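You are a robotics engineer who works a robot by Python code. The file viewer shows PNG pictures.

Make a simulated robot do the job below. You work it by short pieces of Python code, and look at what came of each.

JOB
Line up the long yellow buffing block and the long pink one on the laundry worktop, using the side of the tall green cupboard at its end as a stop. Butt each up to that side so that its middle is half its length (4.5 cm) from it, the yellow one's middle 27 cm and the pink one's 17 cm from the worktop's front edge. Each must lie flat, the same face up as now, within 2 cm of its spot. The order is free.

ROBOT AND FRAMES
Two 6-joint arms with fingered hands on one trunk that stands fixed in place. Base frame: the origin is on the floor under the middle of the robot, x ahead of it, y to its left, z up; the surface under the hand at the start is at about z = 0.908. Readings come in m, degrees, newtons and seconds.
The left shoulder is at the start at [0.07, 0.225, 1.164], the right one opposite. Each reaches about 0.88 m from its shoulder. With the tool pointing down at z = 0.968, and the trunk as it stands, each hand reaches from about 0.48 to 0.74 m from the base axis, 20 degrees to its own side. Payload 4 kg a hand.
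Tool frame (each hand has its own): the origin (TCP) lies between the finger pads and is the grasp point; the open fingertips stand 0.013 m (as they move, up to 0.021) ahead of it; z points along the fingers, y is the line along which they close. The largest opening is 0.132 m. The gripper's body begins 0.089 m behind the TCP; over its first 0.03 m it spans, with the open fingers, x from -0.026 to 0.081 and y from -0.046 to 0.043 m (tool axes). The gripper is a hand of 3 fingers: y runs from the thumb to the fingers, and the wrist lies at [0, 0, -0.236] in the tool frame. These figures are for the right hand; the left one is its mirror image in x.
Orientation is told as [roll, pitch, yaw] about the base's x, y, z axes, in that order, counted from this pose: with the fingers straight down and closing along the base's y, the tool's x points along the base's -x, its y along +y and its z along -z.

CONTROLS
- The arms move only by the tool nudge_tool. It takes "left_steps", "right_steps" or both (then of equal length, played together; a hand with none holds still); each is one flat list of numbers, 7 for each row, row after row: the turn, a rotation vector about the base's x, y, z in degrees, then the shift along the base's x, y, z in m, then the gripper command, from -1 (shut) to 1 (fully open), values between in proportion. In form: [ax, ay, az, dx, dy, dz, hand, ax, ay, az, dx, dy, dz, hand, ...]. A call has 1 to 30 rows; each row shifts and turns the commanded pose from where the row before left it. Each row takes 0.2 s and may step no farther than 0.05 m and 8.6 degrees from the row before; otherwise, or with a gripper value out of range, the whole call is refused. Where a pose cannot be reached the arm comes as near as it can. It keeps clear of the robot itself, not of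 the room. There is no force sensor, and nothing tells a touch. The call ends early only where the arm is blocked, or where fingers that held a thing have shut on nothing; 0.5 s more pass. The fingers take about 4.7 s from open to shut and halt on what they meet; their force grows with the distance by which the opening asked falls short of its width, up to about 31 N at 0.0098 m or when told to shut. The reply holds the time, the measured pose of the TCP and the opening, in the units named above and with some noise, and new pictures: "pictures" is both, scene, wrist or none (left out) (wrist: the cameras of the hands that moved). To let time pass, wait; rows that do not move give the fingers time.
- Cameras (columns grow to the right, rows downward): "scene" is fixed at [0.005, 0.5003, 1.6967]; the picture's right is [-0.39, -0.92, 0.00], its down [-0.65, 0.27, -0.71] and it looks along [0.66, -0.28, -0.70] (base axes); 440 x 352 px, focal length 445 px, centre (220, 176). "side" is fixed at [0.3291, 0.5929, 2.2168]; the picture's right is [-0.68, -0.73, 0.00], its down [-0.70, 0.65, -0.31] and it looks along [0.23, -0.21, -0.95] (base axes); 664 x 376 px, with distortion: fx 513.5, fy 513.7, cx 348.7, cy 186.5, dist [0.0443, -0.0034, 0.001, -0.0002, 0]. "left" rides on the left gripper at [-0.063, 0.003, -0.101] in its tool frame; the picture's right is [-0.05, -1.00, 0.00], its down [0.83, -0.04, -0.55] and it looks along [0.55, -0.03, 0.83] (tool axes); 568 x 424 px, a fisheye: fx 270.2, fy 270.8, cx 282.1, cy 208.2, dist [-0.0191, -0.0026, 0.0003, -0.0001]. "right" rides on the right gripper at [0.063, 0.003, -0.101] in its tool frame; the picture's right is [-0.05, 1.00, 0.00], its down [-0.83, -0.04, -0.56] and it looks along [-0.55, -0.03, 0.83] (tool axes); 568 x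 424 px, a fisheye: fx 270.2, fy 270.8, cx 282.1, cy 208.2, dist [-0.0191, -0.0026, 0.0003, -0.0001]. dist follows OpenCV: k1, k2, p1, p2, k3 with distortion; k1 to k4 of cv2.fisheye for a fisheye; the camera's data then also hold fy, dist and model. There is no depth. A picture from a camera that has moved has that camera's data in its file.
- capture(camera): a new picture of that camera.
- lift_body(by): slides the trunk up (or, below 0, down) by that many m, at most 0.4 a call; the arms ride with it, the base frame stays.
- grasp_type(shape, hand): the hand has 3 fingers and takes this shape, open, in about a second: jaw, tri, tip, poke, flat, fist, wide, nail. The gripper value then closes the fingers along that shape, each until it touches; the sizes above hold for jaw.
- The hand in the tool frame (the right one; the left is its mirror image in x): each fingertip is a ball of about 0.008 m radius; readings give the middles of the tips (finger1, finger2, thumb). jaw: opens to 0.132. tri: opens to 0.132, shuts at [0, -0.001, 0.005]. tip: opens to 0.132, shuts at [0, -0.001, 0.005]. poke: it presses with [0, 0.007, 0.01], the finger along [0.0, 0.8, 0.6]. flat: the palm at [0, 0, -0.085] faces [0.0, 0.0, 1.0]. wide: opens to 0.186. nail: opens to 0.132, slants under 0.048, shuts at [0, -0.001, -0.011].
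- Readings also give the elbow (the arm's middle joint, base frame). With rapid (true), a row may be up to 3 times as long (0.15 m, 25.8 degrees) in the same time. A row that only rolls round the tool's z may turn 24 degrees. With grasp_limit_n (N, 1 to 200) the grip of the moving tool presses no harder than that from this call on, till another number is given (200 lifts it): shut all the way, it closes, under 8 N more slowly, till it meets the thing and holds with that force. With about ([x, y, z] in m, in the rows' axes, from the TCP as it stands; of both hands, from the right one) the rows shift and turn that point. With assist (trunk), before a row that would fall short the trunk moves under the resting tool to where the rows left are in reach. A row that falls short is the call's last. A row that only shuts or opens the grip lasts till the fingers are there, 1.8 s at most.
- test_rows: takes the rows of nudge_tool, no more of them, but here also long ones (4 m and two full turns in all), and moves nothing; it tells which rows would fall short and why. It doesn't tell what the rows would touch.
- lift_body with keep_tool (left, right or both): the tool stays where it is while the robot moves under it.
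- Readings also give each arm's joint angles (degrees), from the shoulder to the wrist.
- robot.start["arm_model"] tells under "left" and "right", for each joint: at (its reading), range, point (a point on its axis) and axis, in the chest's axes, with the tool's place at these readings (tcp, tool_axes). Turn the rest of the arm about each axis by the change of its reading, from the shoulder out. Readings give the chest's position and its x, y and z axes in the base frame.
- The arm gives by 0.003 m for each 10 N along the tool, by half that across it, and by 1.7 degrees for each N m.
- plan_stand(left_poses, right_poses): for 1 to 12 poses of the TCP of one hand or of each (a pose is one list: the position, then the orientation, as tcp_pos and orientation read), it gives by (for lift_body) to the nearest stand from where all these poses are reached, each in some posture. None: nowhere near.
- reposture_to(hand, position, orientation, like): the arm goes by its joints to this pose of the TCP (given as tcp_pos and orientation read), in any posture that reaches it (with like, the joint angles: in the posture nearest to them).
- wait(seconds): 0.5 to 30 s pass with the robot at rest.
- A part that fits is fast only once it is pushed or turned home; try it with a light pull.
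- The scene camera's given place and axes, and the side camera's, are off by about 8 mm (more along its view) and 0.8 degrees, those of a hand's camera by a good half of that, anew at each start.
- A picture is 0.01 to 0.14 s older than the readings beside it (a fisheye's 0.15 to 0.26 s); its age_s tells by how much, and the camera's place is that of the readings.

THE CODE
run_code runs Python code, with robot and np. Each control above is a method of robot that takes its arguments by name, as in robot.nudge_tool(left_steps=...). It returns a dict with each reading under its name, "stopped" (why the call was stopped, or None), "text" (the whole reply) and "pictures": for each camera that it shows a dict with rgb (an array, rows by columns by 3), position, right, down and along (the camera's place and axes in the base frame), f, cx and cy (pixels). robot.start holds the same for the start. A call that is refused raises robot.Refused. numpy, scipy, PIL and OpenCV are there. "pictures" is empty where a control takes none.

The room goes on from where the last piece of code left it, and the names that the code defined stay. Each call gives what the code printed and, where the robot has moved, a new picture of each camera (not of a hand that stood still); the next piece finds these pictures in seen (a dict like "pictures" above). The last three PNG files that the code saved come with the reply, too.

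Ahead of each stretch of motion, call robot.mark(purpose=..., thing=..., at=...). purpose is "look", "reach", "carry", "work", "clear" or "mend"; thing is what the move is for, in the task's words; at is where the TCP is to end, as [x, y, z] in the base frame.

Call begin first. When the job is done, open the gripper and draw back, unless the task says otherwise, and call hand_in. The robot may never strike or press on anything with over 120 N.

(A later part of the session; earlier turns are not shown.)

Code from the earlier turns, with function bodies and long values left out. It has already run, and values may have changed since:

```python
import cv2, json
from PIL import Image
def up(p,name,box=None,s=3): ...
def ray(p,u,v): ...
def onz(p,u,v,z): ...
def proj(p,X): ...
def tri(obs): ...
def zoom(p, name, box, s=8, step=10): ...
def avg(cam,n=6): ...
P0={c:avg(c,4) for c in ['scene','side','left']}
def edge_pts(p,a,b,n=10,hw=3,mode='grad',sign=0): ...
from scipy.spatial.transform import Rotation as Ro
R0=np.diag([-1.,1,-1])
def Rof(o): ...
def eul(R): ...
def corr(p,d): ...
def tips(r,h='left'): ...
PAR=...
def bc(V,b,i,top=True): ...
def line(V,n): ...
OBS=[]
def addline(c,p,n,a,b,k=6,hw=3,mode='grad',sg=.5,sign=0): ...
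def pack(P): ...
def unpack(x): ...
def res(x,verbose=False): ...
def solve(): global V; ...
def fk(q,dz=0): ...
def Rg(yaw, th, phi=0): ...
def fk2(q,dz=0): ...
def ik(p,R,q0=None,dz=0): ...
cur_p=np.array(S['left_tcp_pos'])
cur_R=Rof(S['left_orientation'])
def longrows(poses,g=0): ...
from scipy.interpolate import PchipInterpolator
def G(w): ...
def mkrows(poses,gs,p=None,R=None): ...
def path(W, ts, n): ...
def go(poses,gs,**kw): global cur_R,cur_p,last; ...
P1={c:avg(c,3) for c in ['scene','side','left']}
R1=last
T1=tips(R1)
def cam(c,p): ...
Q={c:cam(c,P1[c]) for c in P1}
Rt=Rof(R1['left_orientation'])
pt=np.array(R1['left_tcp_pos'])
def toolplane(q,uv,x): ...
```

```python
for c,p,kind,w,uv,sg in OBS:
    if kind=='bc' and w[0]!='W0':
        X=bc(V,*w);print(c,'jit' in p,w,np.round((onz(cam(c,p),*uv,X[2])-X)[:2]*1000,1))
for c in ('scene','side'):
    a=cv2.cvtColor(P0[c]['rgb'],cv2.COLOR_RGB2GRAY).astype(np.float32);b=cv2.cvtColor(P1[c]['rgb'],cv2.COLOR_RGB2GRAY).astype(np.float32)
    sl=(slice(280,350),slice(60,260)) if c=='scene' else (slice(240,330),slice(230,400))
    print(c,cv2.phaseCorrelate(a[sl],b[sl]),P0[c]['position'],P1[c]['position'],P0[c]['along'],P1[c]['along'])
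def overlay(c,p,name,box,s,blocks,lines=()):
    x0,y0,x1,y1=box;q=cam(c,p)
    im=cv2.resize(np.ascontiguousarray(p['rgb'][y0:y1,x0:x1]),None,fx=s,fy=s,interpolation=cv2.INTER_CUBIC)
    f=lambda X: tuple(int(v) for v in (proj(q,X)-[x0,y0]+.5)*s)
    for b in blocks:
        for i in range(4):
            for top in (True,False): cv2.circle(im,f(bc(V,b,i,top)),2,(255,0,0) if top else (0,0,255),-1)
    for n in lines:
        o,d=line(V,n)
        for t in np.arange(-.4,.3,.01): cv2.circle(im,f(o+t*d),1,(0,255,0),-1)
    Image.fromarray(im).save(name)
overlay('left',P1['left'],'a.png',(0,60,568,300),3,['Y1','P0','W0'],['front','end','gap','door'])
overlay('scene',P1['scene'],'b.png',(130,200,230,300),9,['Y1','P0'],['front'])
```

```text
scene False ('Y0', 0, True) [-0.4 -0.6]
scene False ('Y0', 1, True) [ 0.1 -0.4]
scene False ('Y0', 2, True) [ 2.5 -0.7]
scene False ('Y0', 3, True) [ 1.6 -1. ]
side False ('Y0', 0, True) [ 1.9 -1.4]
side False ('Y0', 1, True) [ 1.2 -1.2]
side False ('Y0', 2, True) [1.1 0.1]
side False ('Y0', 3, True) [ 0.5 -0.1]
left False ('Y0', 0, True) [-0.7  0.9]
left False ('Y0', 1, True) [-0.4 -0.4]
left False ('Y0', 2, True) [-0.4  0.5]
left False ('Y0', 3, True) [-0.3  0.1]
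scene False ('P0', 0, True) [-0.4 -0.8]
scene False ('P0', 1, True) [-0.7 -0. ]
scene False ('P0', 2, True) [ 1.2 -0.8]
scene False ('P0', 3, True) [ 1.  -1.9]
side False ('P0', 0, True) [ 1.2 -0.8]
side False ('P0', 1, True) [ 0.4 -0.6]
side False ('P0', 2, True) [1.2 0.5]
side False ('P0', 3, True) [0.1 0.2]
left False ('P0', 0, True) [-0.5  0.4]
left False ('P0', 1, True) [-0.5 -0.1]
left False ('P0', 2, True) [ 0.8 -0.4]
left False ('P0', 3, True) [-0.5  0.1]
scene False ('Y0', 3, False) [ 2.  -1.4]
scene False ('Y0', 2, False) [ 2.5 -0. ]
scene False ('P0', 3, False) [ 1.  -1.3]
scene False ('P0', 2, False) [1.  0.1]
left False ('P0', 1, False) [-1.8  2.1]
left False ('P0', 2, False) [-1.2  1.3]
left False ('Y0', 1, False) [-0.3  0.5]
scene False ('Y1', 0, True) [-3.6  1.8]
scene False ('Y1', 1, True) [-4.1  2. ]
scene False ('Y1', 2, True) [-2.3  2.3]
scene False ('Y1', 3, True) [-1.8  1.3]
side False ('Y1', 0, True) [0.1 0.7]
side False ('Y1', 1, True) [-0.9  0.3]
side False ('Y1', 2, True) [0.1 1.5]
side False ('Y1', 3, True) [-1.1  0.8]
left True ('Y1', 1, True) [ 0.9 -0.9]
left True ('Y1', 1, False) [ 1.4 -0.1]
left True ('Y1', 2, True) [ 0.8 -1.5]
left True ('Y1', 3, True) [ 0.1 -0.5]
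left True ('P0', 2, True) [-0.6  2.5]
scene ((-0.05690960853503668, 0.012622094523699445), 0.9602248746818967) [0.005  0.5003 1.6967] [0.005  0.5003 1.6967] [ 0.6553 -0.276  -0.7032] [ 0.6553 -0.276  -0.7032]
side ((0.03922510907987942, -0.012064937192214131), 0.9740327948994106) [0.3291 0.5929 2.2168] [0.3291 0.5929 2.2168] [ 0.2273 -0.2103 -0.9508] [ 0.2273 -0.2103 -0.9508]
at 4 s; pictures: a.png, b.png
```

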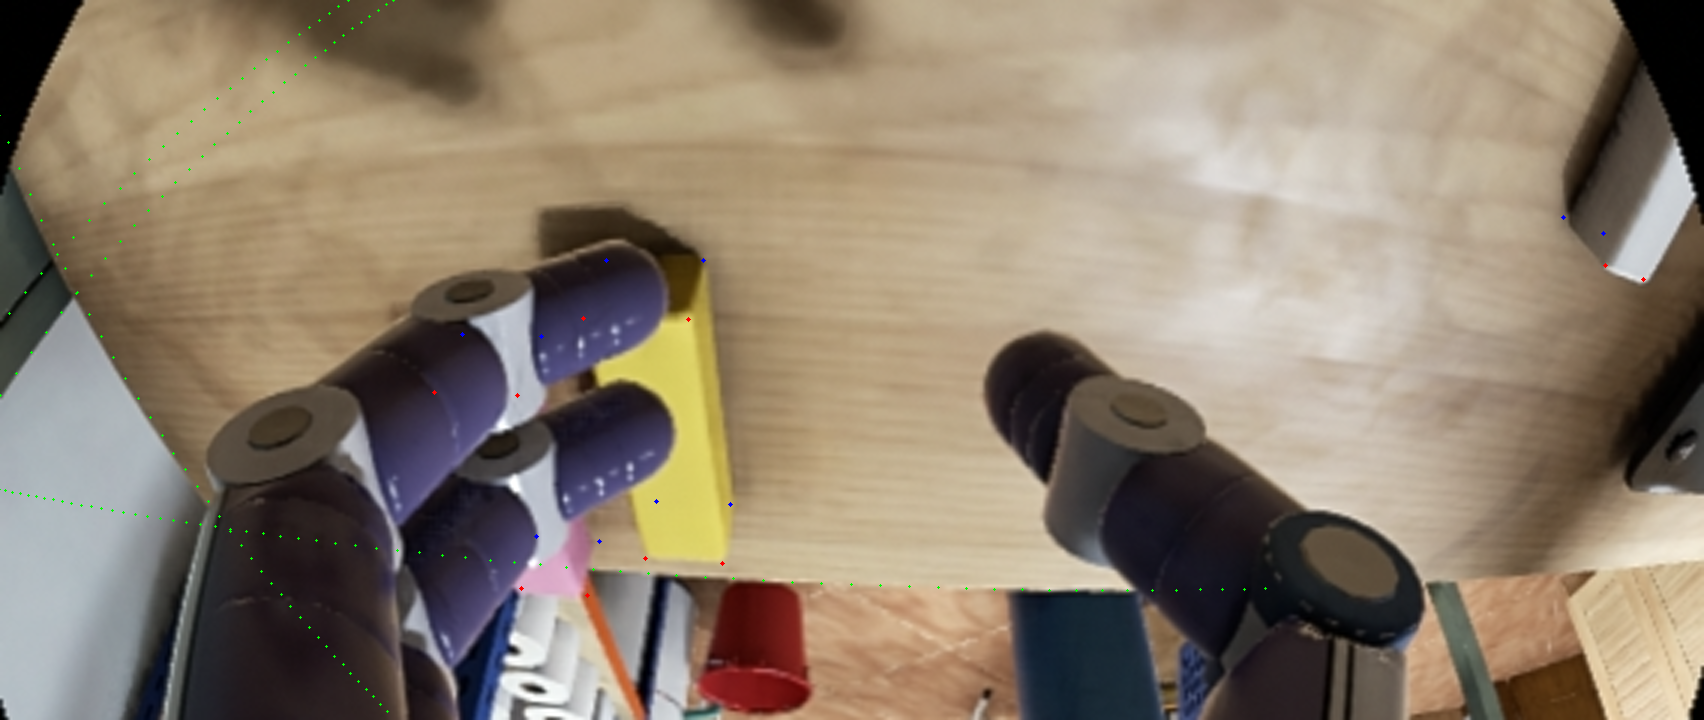

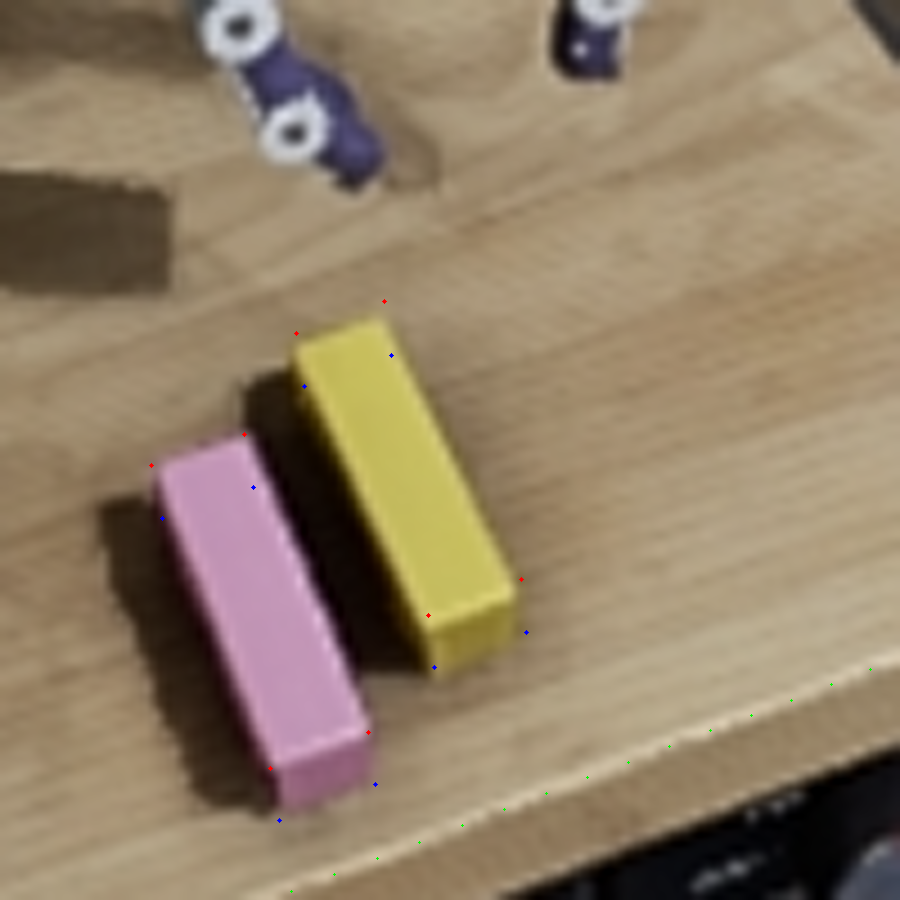

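```python
def ortho(q,z,xr,yr,res_=.0005):
    xs=np.arange(xr[1],xr[0],-res_);ys=np.arange(yr[1],yr[0],-res_)
    X,Y=np.meshgrid(xs,ys,indexing='ij');D=np.stack([X,Y,np.full_like(X,z)],-1)-q['position']
    c=np.stack([D@q['right'],D@q['down'],D@q['along']],-1)
    if q.get('model')=='fisheye':
        r=np.hypot(c[...,0],c[...,1])+1e-12;th=np.arctan2(r,c[...,2]);k=q['dist'];td=th*(1+k[0]*th**2+k[1]*th**4+k[2]*th**6+k[3]*th**8);x=td*c[...,0]/r;y=td*c[...,1]/r
    else:
        x,y=c[...,0]/c[...,2],c[...,1]/c[...,2]
        if 'dist' in q:
            k1,k2,p1,p2,k3=q['dist'];r2=x*x+y*y;m=1+k1*r2+k2*r2**2
            x,y=x*m+2*p1*x*y+p2*(r2+2*x*x),y*m+p1*(r2+2*y*y)+2*p2*x*y
    return cv2.remap(q['rgb'],(q['cx']+q['f']*x).astype(np.float32),(q['cy']+q.get('fy',q['f'])*y).astype(np.float32),cv2.INTER_CUBIC)
def grid(im,xr,yr,res_,step=.01):
    im=im.copy()
    for x in np.arange(np.ceil(xr[0]/step)*step,xr[1],step):
        for y in np.arange(np.ceil(yr[0]/step)*step,yr[1],step):
            cv2.circle(im,(int(round((yr[1]-y)/res_)),int(round((xr[1]-x)/res_))),1,(0,255,255),-1)
        cv2.putText(im,'%.2f'%x,(0,int((xr[1]-x)/res_)+4),0,.35,(255,0,0),1)
    for y in np.arange(np.ceil(yr[0]/step/2)*step*2,yr[1],step*2): cv2.putText(im,'%.2f'%y,(int((yr[1]-y)/res_)-12,10),0,.35,(255,0,0),1)
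    return im
xr,yr=(.47,.69),(.27,.44)
rows_=[np.hstack([grid(ortho(cam(c,P[c]),.9275,xr,yr,.0004),xr,yr,.0004) for c in ('scene','side','left')]) for P in (P0,P1)]
Image.fromarray(np.vstack(rows_)).save('a.png')
zoom(P1['left'],'b.png',(490,60,568,170),8)
zoom(P1['left'],'c.png',(0,100,90,240),7)
```

```text
at 4 s; pictures: a.png, b.png, c.png
```

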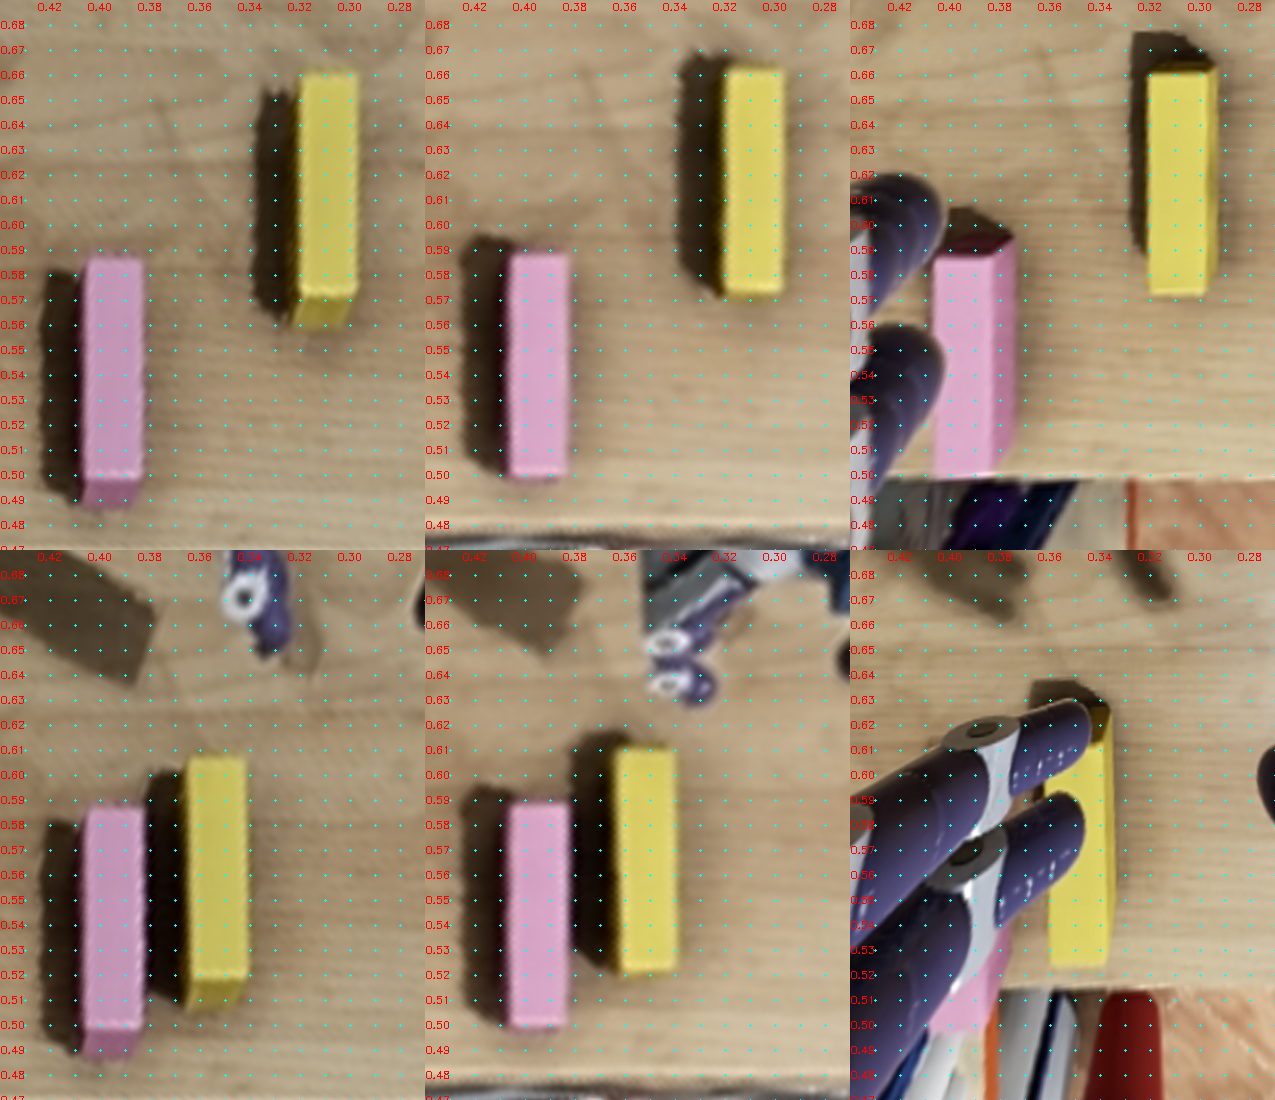

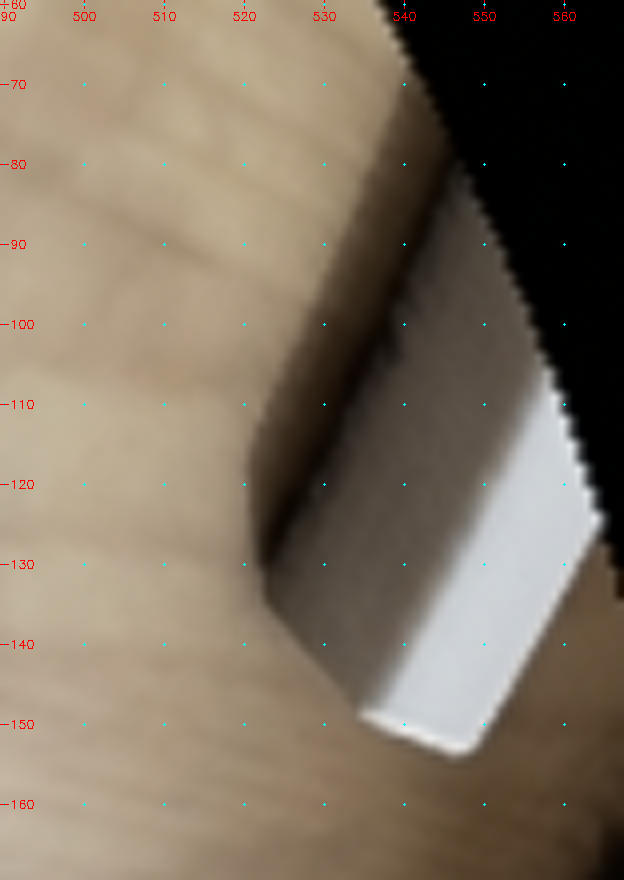

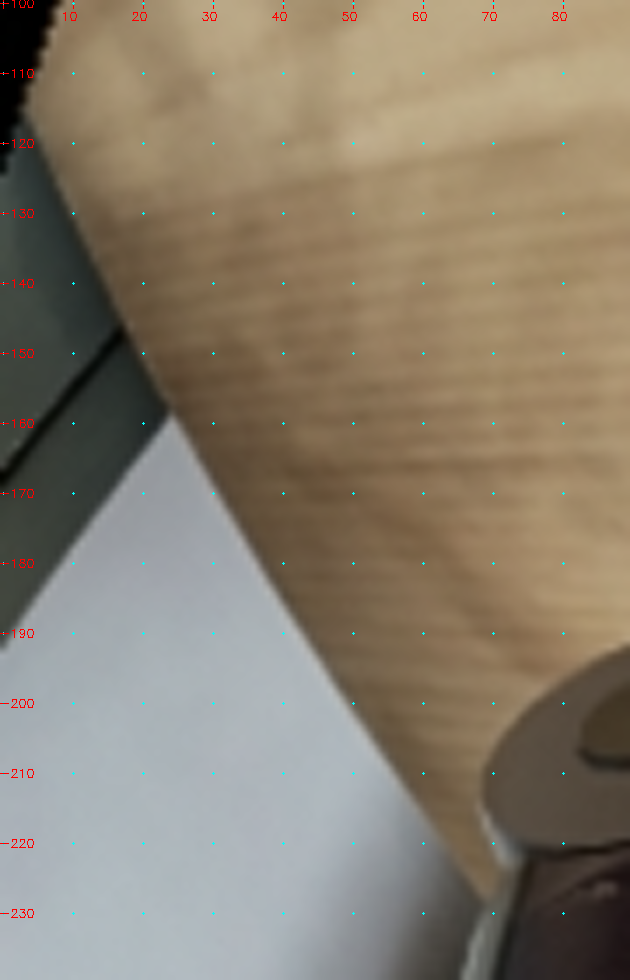

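```python
def cen(p,box,col):
    x0,y0,x1,y1=box;im=p['rgb'][y0:y1,x0:x1].astype(float);r,g,b=im[...,0],im[...,1],im[...,2]
    w=np.clip((g-b-55)/30,0,1) if col=='Y' else np.clip((b-g)/25,0,1)*(r>140)
    vv,uu=np.mgrid[y0:y1,x0:x1];return np.array([(w*uu).sum(),(w*vv).sum()])/w.sum()
B={'scene':(130,200,230,300),'side':(315,170,395,260),'left':(150,110,380,270)}
for c in B:
    print(c,'P1',cen(P1[c],B[c],'Y'),'seen',cen(seen[c],B[c],'Y'))
    for i in range(4):
        r=robot.capture(camera=c);p=r['pictures'][c];print('  ',p['age_s'],cen(p,B[c],'Y'),cen(p,B[c],'P'),p['position'])
```

```text
scene P1 [174.8995 253.4352] seen [174.8893 253.4211]
   0.069 [174.8973 253.4316] [159.545  264.3608] [0.005  0.5003 1.6967]
   0.069 [174.9044 253.4257] [159.5381 264.4252] [0.005  0.5003 1.6967]
   0.069 [174.8954 253.4155] [159.5982 264.4129] [0.005  0.5003 1.6967]
   0.069 [174.8889 253.4334] [159.5954 264.3808] [0.005  0.5003 1.6967]
side P1 [354.5028 217.2255] seen [354.5078 217.225 ]
   0.084 [354.5192 217.2434] [346.7422 229.5465] [0.3291 0.5929 2.2168]
   0.084 [354.5174 217.2307] [346.7504 229.749 ] [0.3291 0.5929 2.2168]
   0.084 [354.5163 217.2256] [346.7269 229.423 ] [0.3291 0.5929 2.2168]
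   0.084 [354.5445 217.2543] [346.748  229.5879] [0.3291 0.5929 2.2168]
left P1 [227.2902 206.2434] seen [227.3395 205.8941]
   0.225 [227.3002 206.1754] [182.1833 225.7565] [0.7215 0.3128 1.0529]
   0.225 [227.2535 206.4495] [181.8272 226.7358] [0.7215 0.3128 1.0529]
   0.225 [227.2752 206.4635] [181.7335 226.3627] [0.7215 0.3128 1.0529]
   0.225 [227.3117 206.1149] [182.2949 225.5491] [0.7215 0.3128 1.0529]
at 4 s; pictures: none, as the robot has not moved
```

```python
R2=robot.wait(seconds=1.0);print(R2['text'])
P2={c:avg(c,2) for c in ['scene','side','left']}
for c in B: print(c,P2[c]['age_s'],cen(P2[c],B[c],'Y'),cen(P2[c],B[c],'P'))
rows_=[np.hstack([grid(ortho(cam(c,P[c]),.9275,xr,yr,.0004),xr,yr,.0004) for c in ('scene','side','left')]) for P in (P1,P2)]
Image.fromarray(np.vstack(rows_)).save('a.png')
```

```text
time: 4.6
left_tcp_pos: [0.6366, 0.3106, 0.9714]
left_orientation: [0.0, 14.9, -0.1]
left_grip_width: 0.0465
left_shape: jaw
left_fingertips: [[-0.0119, 0.0309, 0.0058], [0.0119, 0.0309, 0.0046], [-0.0007, -0.0318, 0.0043]]
left_joint angles: [118.2, 8.6, 0.0, 46.9, -5.9, -84.7, 84.0]
left_elbow: [0.3646, 0.272, 1.2876]
right_tcp_pos: [0.6636, -0.2251, 1.1162]
right_orientation: [0.0, -0.6, 0.0]
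right_grip_width: 0.1321
right_shape: jaw
right_fingertips: [[0.0122, 0.0735, 0.0049], [-0.0119, 0.0733, 0.0052], [-0.0002, -0.0746, 0.0039]]
right_joint angles: [135.8, 0.0, 0.0, 53.0, 0.0, -81.1, -90.0]
right_elbow: [0.3143, -0.2253, 1.3772]
trunk travel left (down, up): [-0.697, 0.143]
chest position: [0.0224, 0.0, 1.1647]
chest axes: [[0.9998, 0.0, -0.0193], [0.0, 1.0, 0.0], [0.0193, 0.0, 0.9998]]
scene 0.07 [174.7153 254.1564] [159.538  264.9124]
side 0.085 [354.6649 218.8314] [346.7861 229.4908]
left 0.227 [220.2742 215.5302] [182.4936 226.7092]
at 5 s; pictures: scene, side, a.png
```

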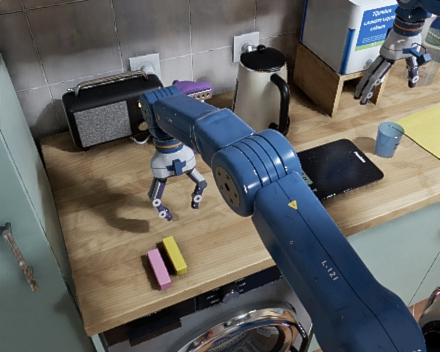

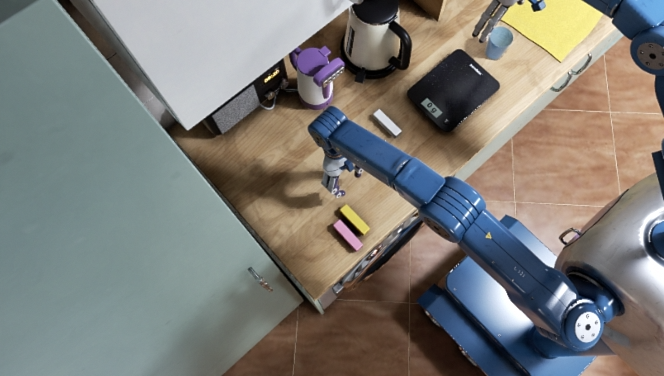

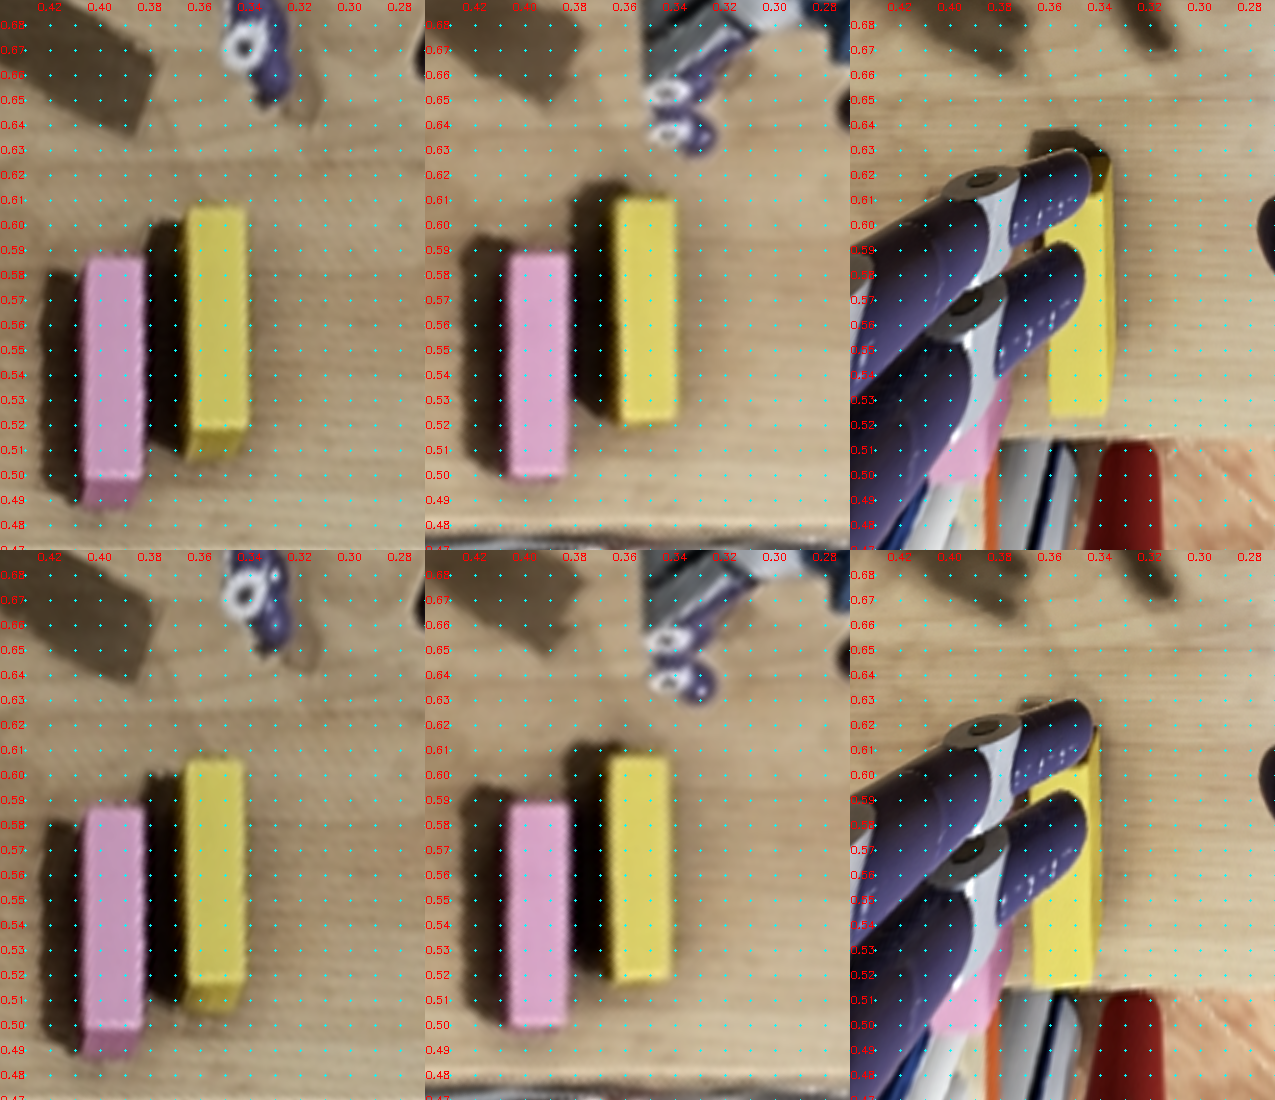

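```python
zoom(P2['scene'],'a.png',(130,200,230,300),9)
zoom(P2['side'],'b.png',(315,180,395,260),11)
zoom(P2['left'],'c.png',(150,120,280,270),7)
```

```text
at 5 s; pictures: a.png, b.png, c.png
```

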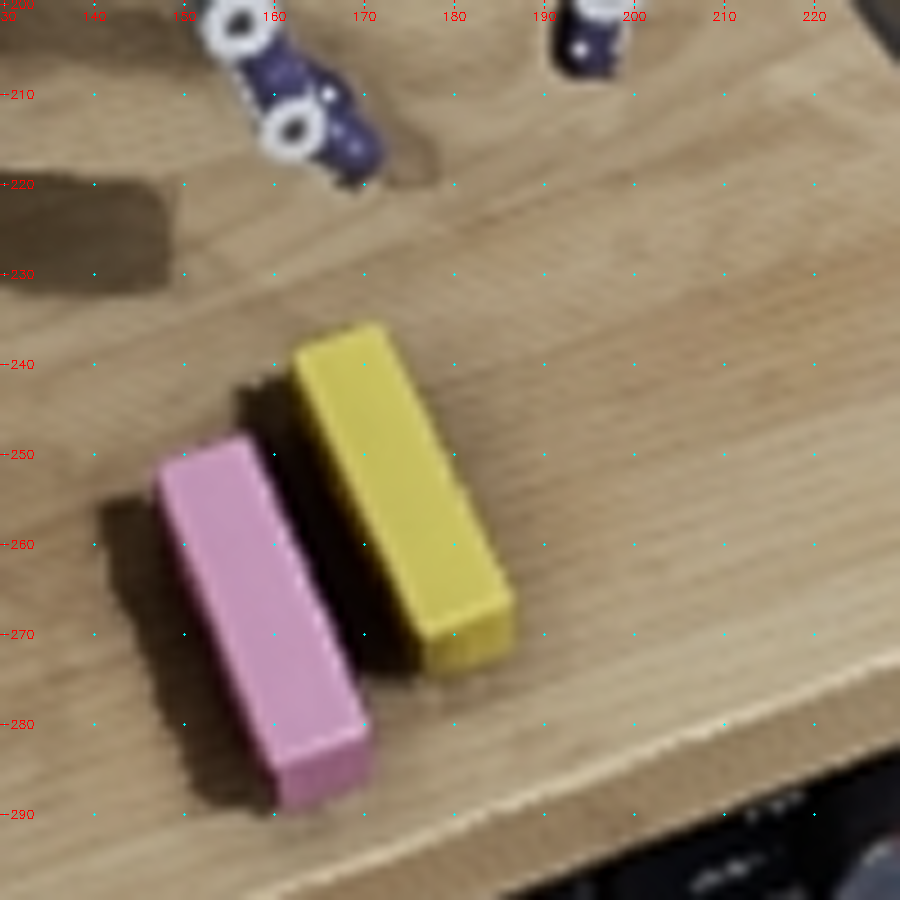

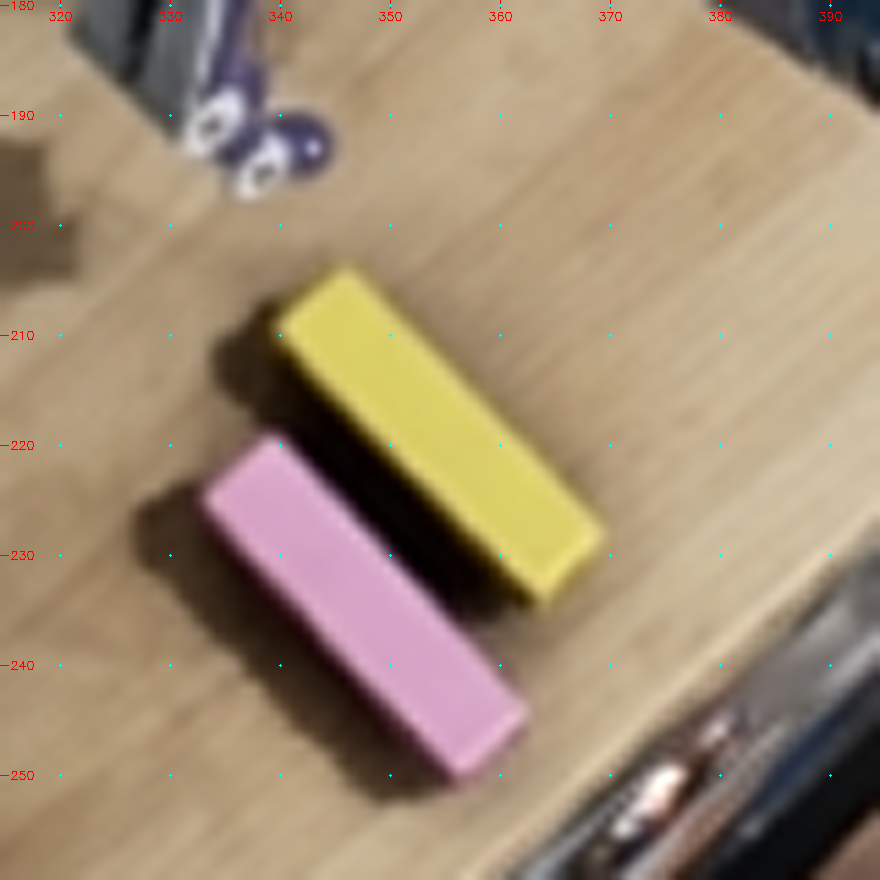

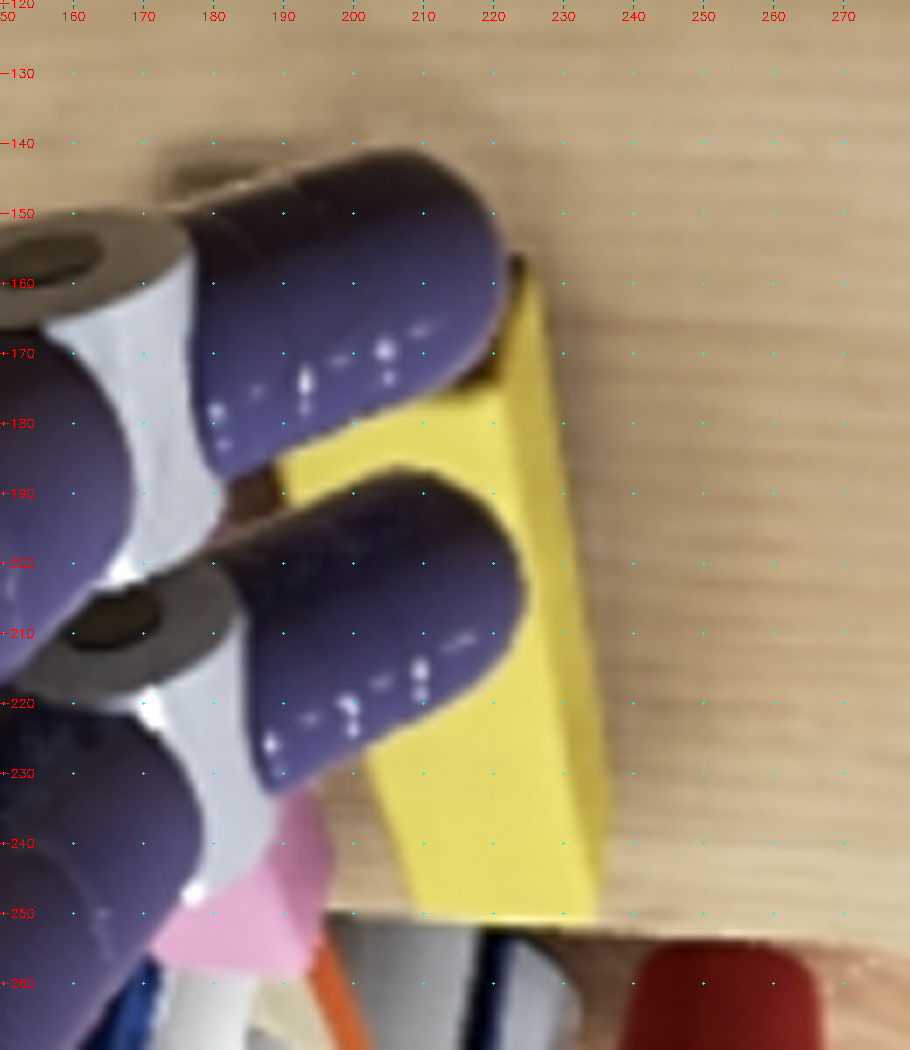

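```python
OBS=[o for o in OBS if not any(o[1] is P1[c] for c in P1)]
P2['left']['jit']='jit1';L2=P2['left']
for i,uv in enumerate([(162,238.6),(171.7,235),(186.7,265.7),(176.6,269.8)]): OBS.append(('scene',P2['scene'],'bc',('Y1',i,True),uv,.4))
for i,uv in enumerate([(339.3,209),(346.2,203.6),(369.6,228),(363.6,234.2)]): OBS.append(('side',P2['side'],'bc',('Y1',i,True),uv,.4))
for w,uv in [(('Y1',1,True),(221.3,175.3)),(('Y1',1,False),(226,156.5)),(('Y1',2,True),(234.3,252)),(('Y1',3,True),(208.8,251)),(('Y1',2,False),(237.5,234)),(('P0',2,True),(193.6,259)),(('P0',2,False),(197.6,243)),(('W0',3,False),(522.3,134)),(('W0',3,True),(535,149.5)),(('W0',2,True),(548.3,154.8))]: OBS.append(('left',L2,'bc',w,uv,.7))
addline('left',L2,'front',(242,253),(370,256.3),8)
addline('left',L2,'end',(8,127),(66,224),8)
addline('left',L2,'gap',(3,164),(14,150),3,3,'dark');addline('left',L2,'door',(3,187.5),(21,162.5),3)
T2=tips(R2)
for i,uvs in enumerate([[(205,140.3),(222.3,158),(217,145),(218,171)],[(207,186),(224.8,203),(219.5,191),(219.5,215.5)],[(348,170),(327.8,189),(334,175),(332,203)]]):
    for uv in uvs: OBS.append(('left',L2,'ball',(T2[i],i//2),uv,1.5))
solve()
print(L2['position'],P1['left']['position'])
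for b in ('Y1','P0'): print(b,np.array([bc(V,b,i) for i in range(4)]))
```

```text
big left bc ('P0', 1, False) [155.5 161.3] [ 1.016  -0.9288]
  big side line front [322.7 293.8] [-1.2847]
  big side line front [339.5 278.4] [-1.1933]
  big side line front [423.4 201.6] [-1.0131]
  big left ball (array([0.6636, 0.1505, 1.1106]), 1) [440 181] [3.0745]
  big left bc ('P0', 2, False) [197.6 243. ] [ 0.3623 -1.5433]
  big left bc ('W0', 3, False) [522.3 134. ] [-1.494  -0.3872]
scene [ 0.0034 -0.0001  0.0058  0.0117  0.0144  0.0199] +- [0.0033 0.0041 0.0033 0.004  0.0034 0.0035]
side [ 0.002   0.0023  0.0117  0.0004 -0.0012 -0.0059] +- [0.0038 0.0042 0.0043 0.0032 0.0028 0.0039]
left [ 0.0028  0.003   0.0037 -0.0019 -0.0046 -0.0019] +- [0.0006 0.0005 0.0007 0.0019 0.0025 0.0026]
zt [0.9079] +- [0.0007]
wh [0.0226 0.021 ] +- [0.0002 0.0004]
L [0.0885] +- [0.0003]
Y0 [ 0.6158  0.3108 -0.0048] +- [0.0006 0.0005 0.0055]
P0 [ 0.5419  0.3973 -0.0098] +- [0.0008 0.0007 0.0057]
W0 [0.7005 0.1072 0.0014] +- [0.0007 0.0007 0.0065]
xf [0.4805] +- [0.0012]
yaw [-0.0019] +- [0.0034]
ye [0.5637] +- [0.0012]
yw [0.581] +- [0.0012]
xg [0.6194] +- [0.0011]
xd [0.6017] +- [0.0012]
rt [0.0079 0.0087] +- [0.0003 0.0004]
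Y1 [0.5607 0.3562 0.0072] +- [0.0007 0.0005 0.0058]
jit1 [ 0.0002 -0.0006  0.0004 -0.001  -0.0017  0.0008] +- [0.0004 0.0004 0.0004 0.0015 0.0013 0.0011]
rms 0.797705126781293
[0.7219 0.3127 1.0531] [0.7215 0.3128 1.0529]
Y1 [[0.6049 0.3678 0.9289]
 [0.605  0.3453 0.9289]
 [0.5165 0.3446 0.9289]
 [0.5164 0.3672 0.9289]]
P0 [[0.5863 0.4081 0.9289]
 [0.5861 0.3856 0.9289]
 [0.4976 0.3865 0.9289]
 [0.4978 0.409  0.9289]]
at 5 s; pictures: none, as the robot has not moved
```

```python
def Rg(yaw,th,phi=0):
    return Ro.from_euler('z',yaw,degrees=True).as_matrix()@Ro.from_euler('x',phi,degrees=True).as_matrix()@Ro.from_euler('y',-th,degrees=True).as_matrix()@R0
def by_f2(f2,w,yaw,th,phi):
    return list(np.array(f2)-Rg(yaw,th,phi)@np.array([.012,w/2+.0077,.0046]))+[yaw,th,phi]
cur_p=np.array([.636,.3107,.9713])
WA=by_f2([.573,.3785,.908+.044],.032,0,-15,3);print(WA)
robot.mark(purpose='reach',thing='long yellow buffing block',at=[.582,.347,.925])
mid=(cur_p+WA[:3])/2+[0,0,.004]
R3=go(path([list(cur_p)+[0,-15,0],list(mid)+[0,-15,1.5],WA],[0,.5,1],7),G(.032))
P3={c:avg(c,2) for c in ['scene','side','left']}
print(tips(R3))
for c in ('scene','side'): print(c,cen(P3[c],B[c],'Y'),cen(P3[c],B[c],'P'))
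overlay('left',P3['left'],'a.png',(130,90,400,320),5,['Y1','P0'],['front'])
```

```text
[np.float64(0.5857816775229404), np.float64(0.354762484334767), np.float64(0.9520952351950527), 0, -15, 3]
stopped None aim [0.5858 0.3548 0.9521] [ 3.1056 14.979   0.8034]
time: 7.2
left_tcp_pos: [0.5845, 0.3532, 0.9531]
left_orientation: [3.1, 15.1, 1.0]
left_grip_width: 0.0312
left_shape: jaw
left_fingertips: [[-0.0114, 0.0238, 0.0057], [0.012, 0.0235, 0.0068], [0.0, -0.0247, 0.0039]]
left_joint angles: [127.4, 14.3, 0.0, 67.6, -14.6, -73.0, 86.2]
left_elbow: [0.3354, 0.3064, 1.327]
left joints allow a turn about the tool's z of: [250.0, -80.0]
trunk travel left (down, up): [-0.697, 0.143]
chest position: [0.0223, 0.0001, 1.1647]
chest axes: [[0.9998, 0.0, -0.0192], [0.0, 1.0, -0.0001], [0.0192, 0.0001, 0.9998]]
[[0.5939 0.3774 0.9459]
 [0.5711 0.3768 0.9509]
 [0.5836 0.3287 0.9481]]
scene [175.3987 255.6499] [161.1818 260.6111]
side [355.8809 220.0572] [347.1887 227.1266]
at 7 s; pictures: scene, left, side, a.png
```

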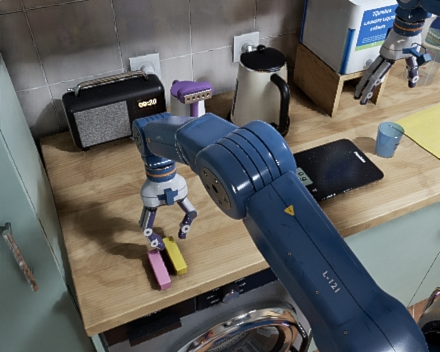

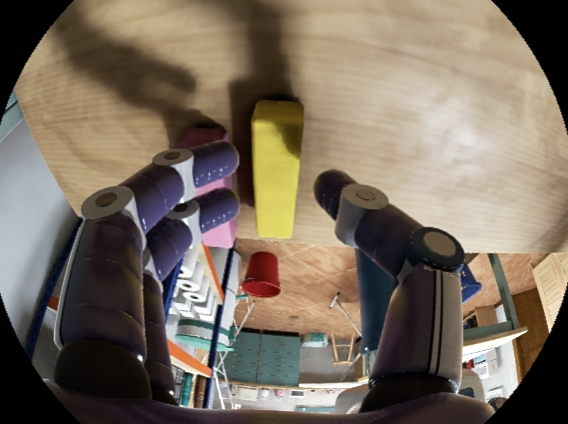

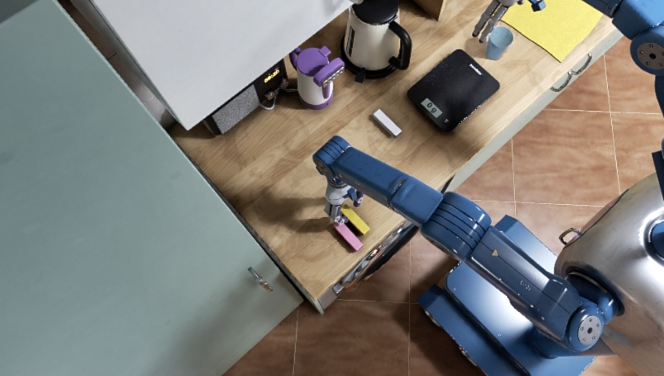

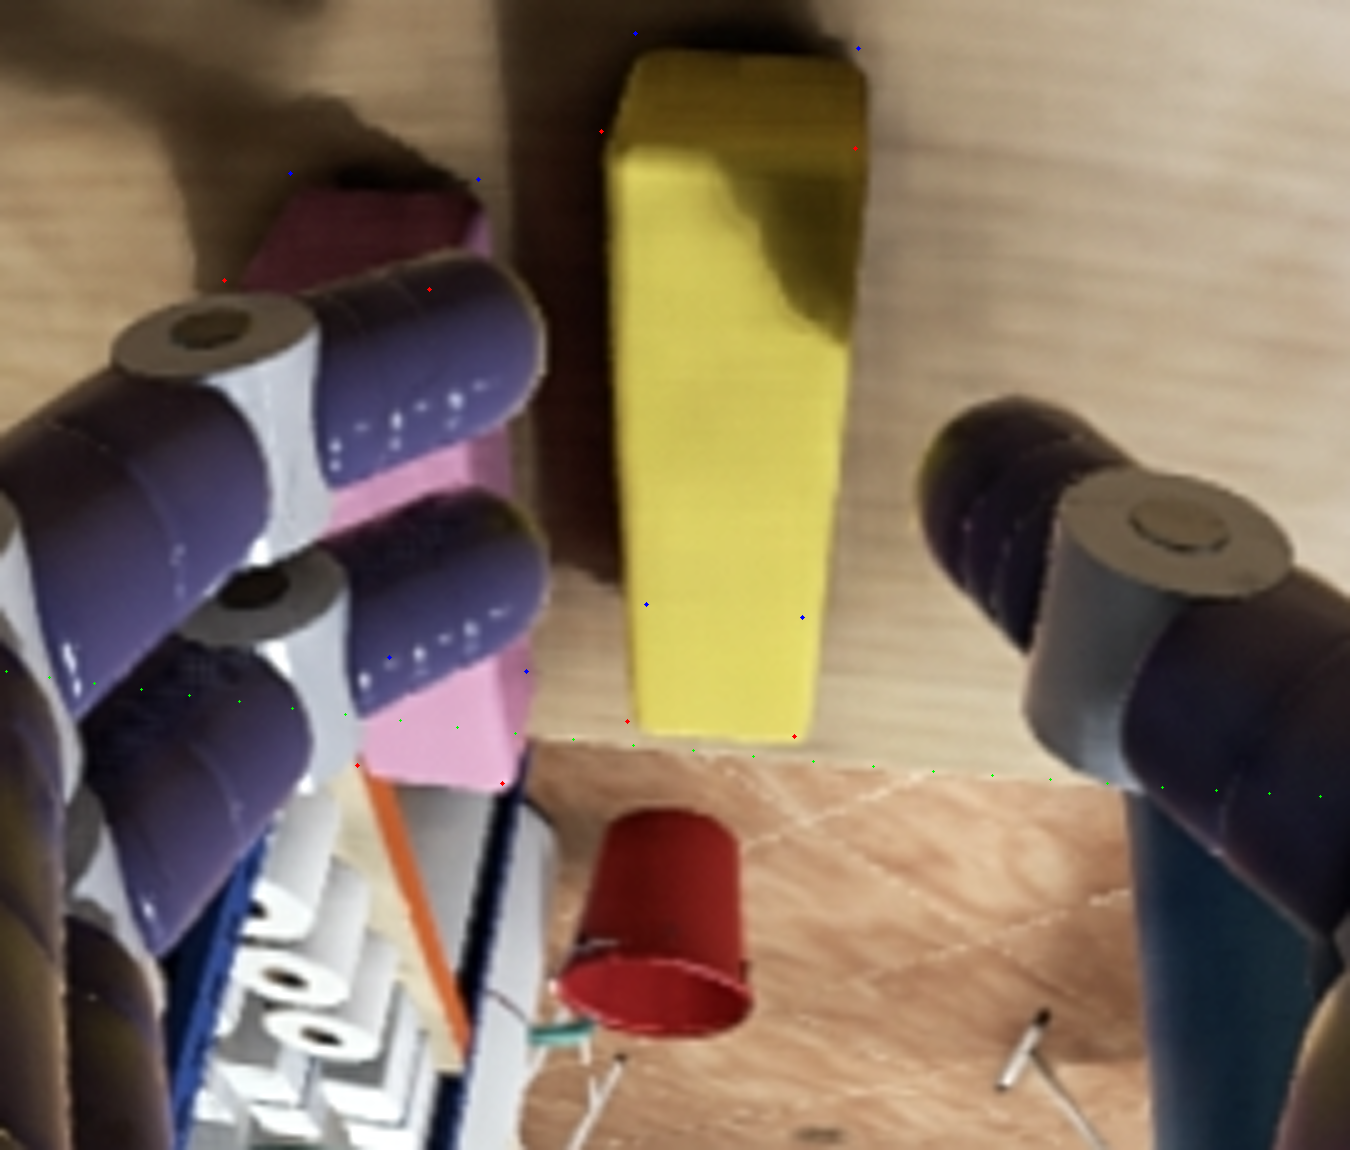

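```python
cur_p=np.array([.585,.3536,.9528])
Ws=[[.585,.3534,.9490,0,-15,3],[.585,.3532,.9425,0,-15,3],[.585,.3526,.9370,-.5,-15,3],[.5843,.3503,.9330,-3,-15,3],[.5835,.3477,.9295,-5.5,-15,3],[.5828,.3458,.9270,-7.3,-15,3],[.5825,.3452,.9260,-8,-15,3],[.5825,.3452,.9260,-8,-15,3]]
R4=go([(np.array(w[:3]),Rg(*w[3:])) for w in Ws],[G(.032)]*7+[-1],grasp_limit_n=8)
P4={c:avg(c,2) for c in ['scene','side','left']}
print(tips(R4))
zoom(P4['left'],'a.png',(150,90,400,320),5)
zoom(P4['scene'],'b.png',(130,200,230,300),9)
zoom(P4['side'],'c.png',(315,180,395,260),11)
```

```text
stopped None aim [0.5825 0.3452 0.926 ] [ 3.1056 14.979  -7.1966]
time: 10.0
left_tcp_pos: [0.5814, 0.3457, 0.928]
left_orientation: [2.9, 14.9, -7.2]
left_grip_width: 0.0191
left_shape: jaw
left_fingertips: [[-0.0117, 0.0175, 0.0055], [0.0125, 0.017, 0.0052], [0.0005, -0.0188, 0.0041]]
left_joint angles: [126.3, 12.8, 0.0, 71.0, -15.5, -67.9, 80.5]
left_elbow: [0.3386, 0.2961, 1.3243]
left joints allow a turn about the tool's z of: [250.0, -90.0]
trunk travel left (down, up): [-0.697, 0.143]
chest position: [0.0224, 0.0, 1.1646]
chest axes: [[0.9998, 0.0, -0.0192], [0.0, 1.0, 0.0], [0.0192, 0.0, 0.9998]]
[[0.5937 0.362  0.9205]
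 [0.5705 0.3645 0.927 ]
 [0.5773 0.3275 0.9233]]
at 10 s; pictures: scene, left, side, a.png, b.png, c.png
```

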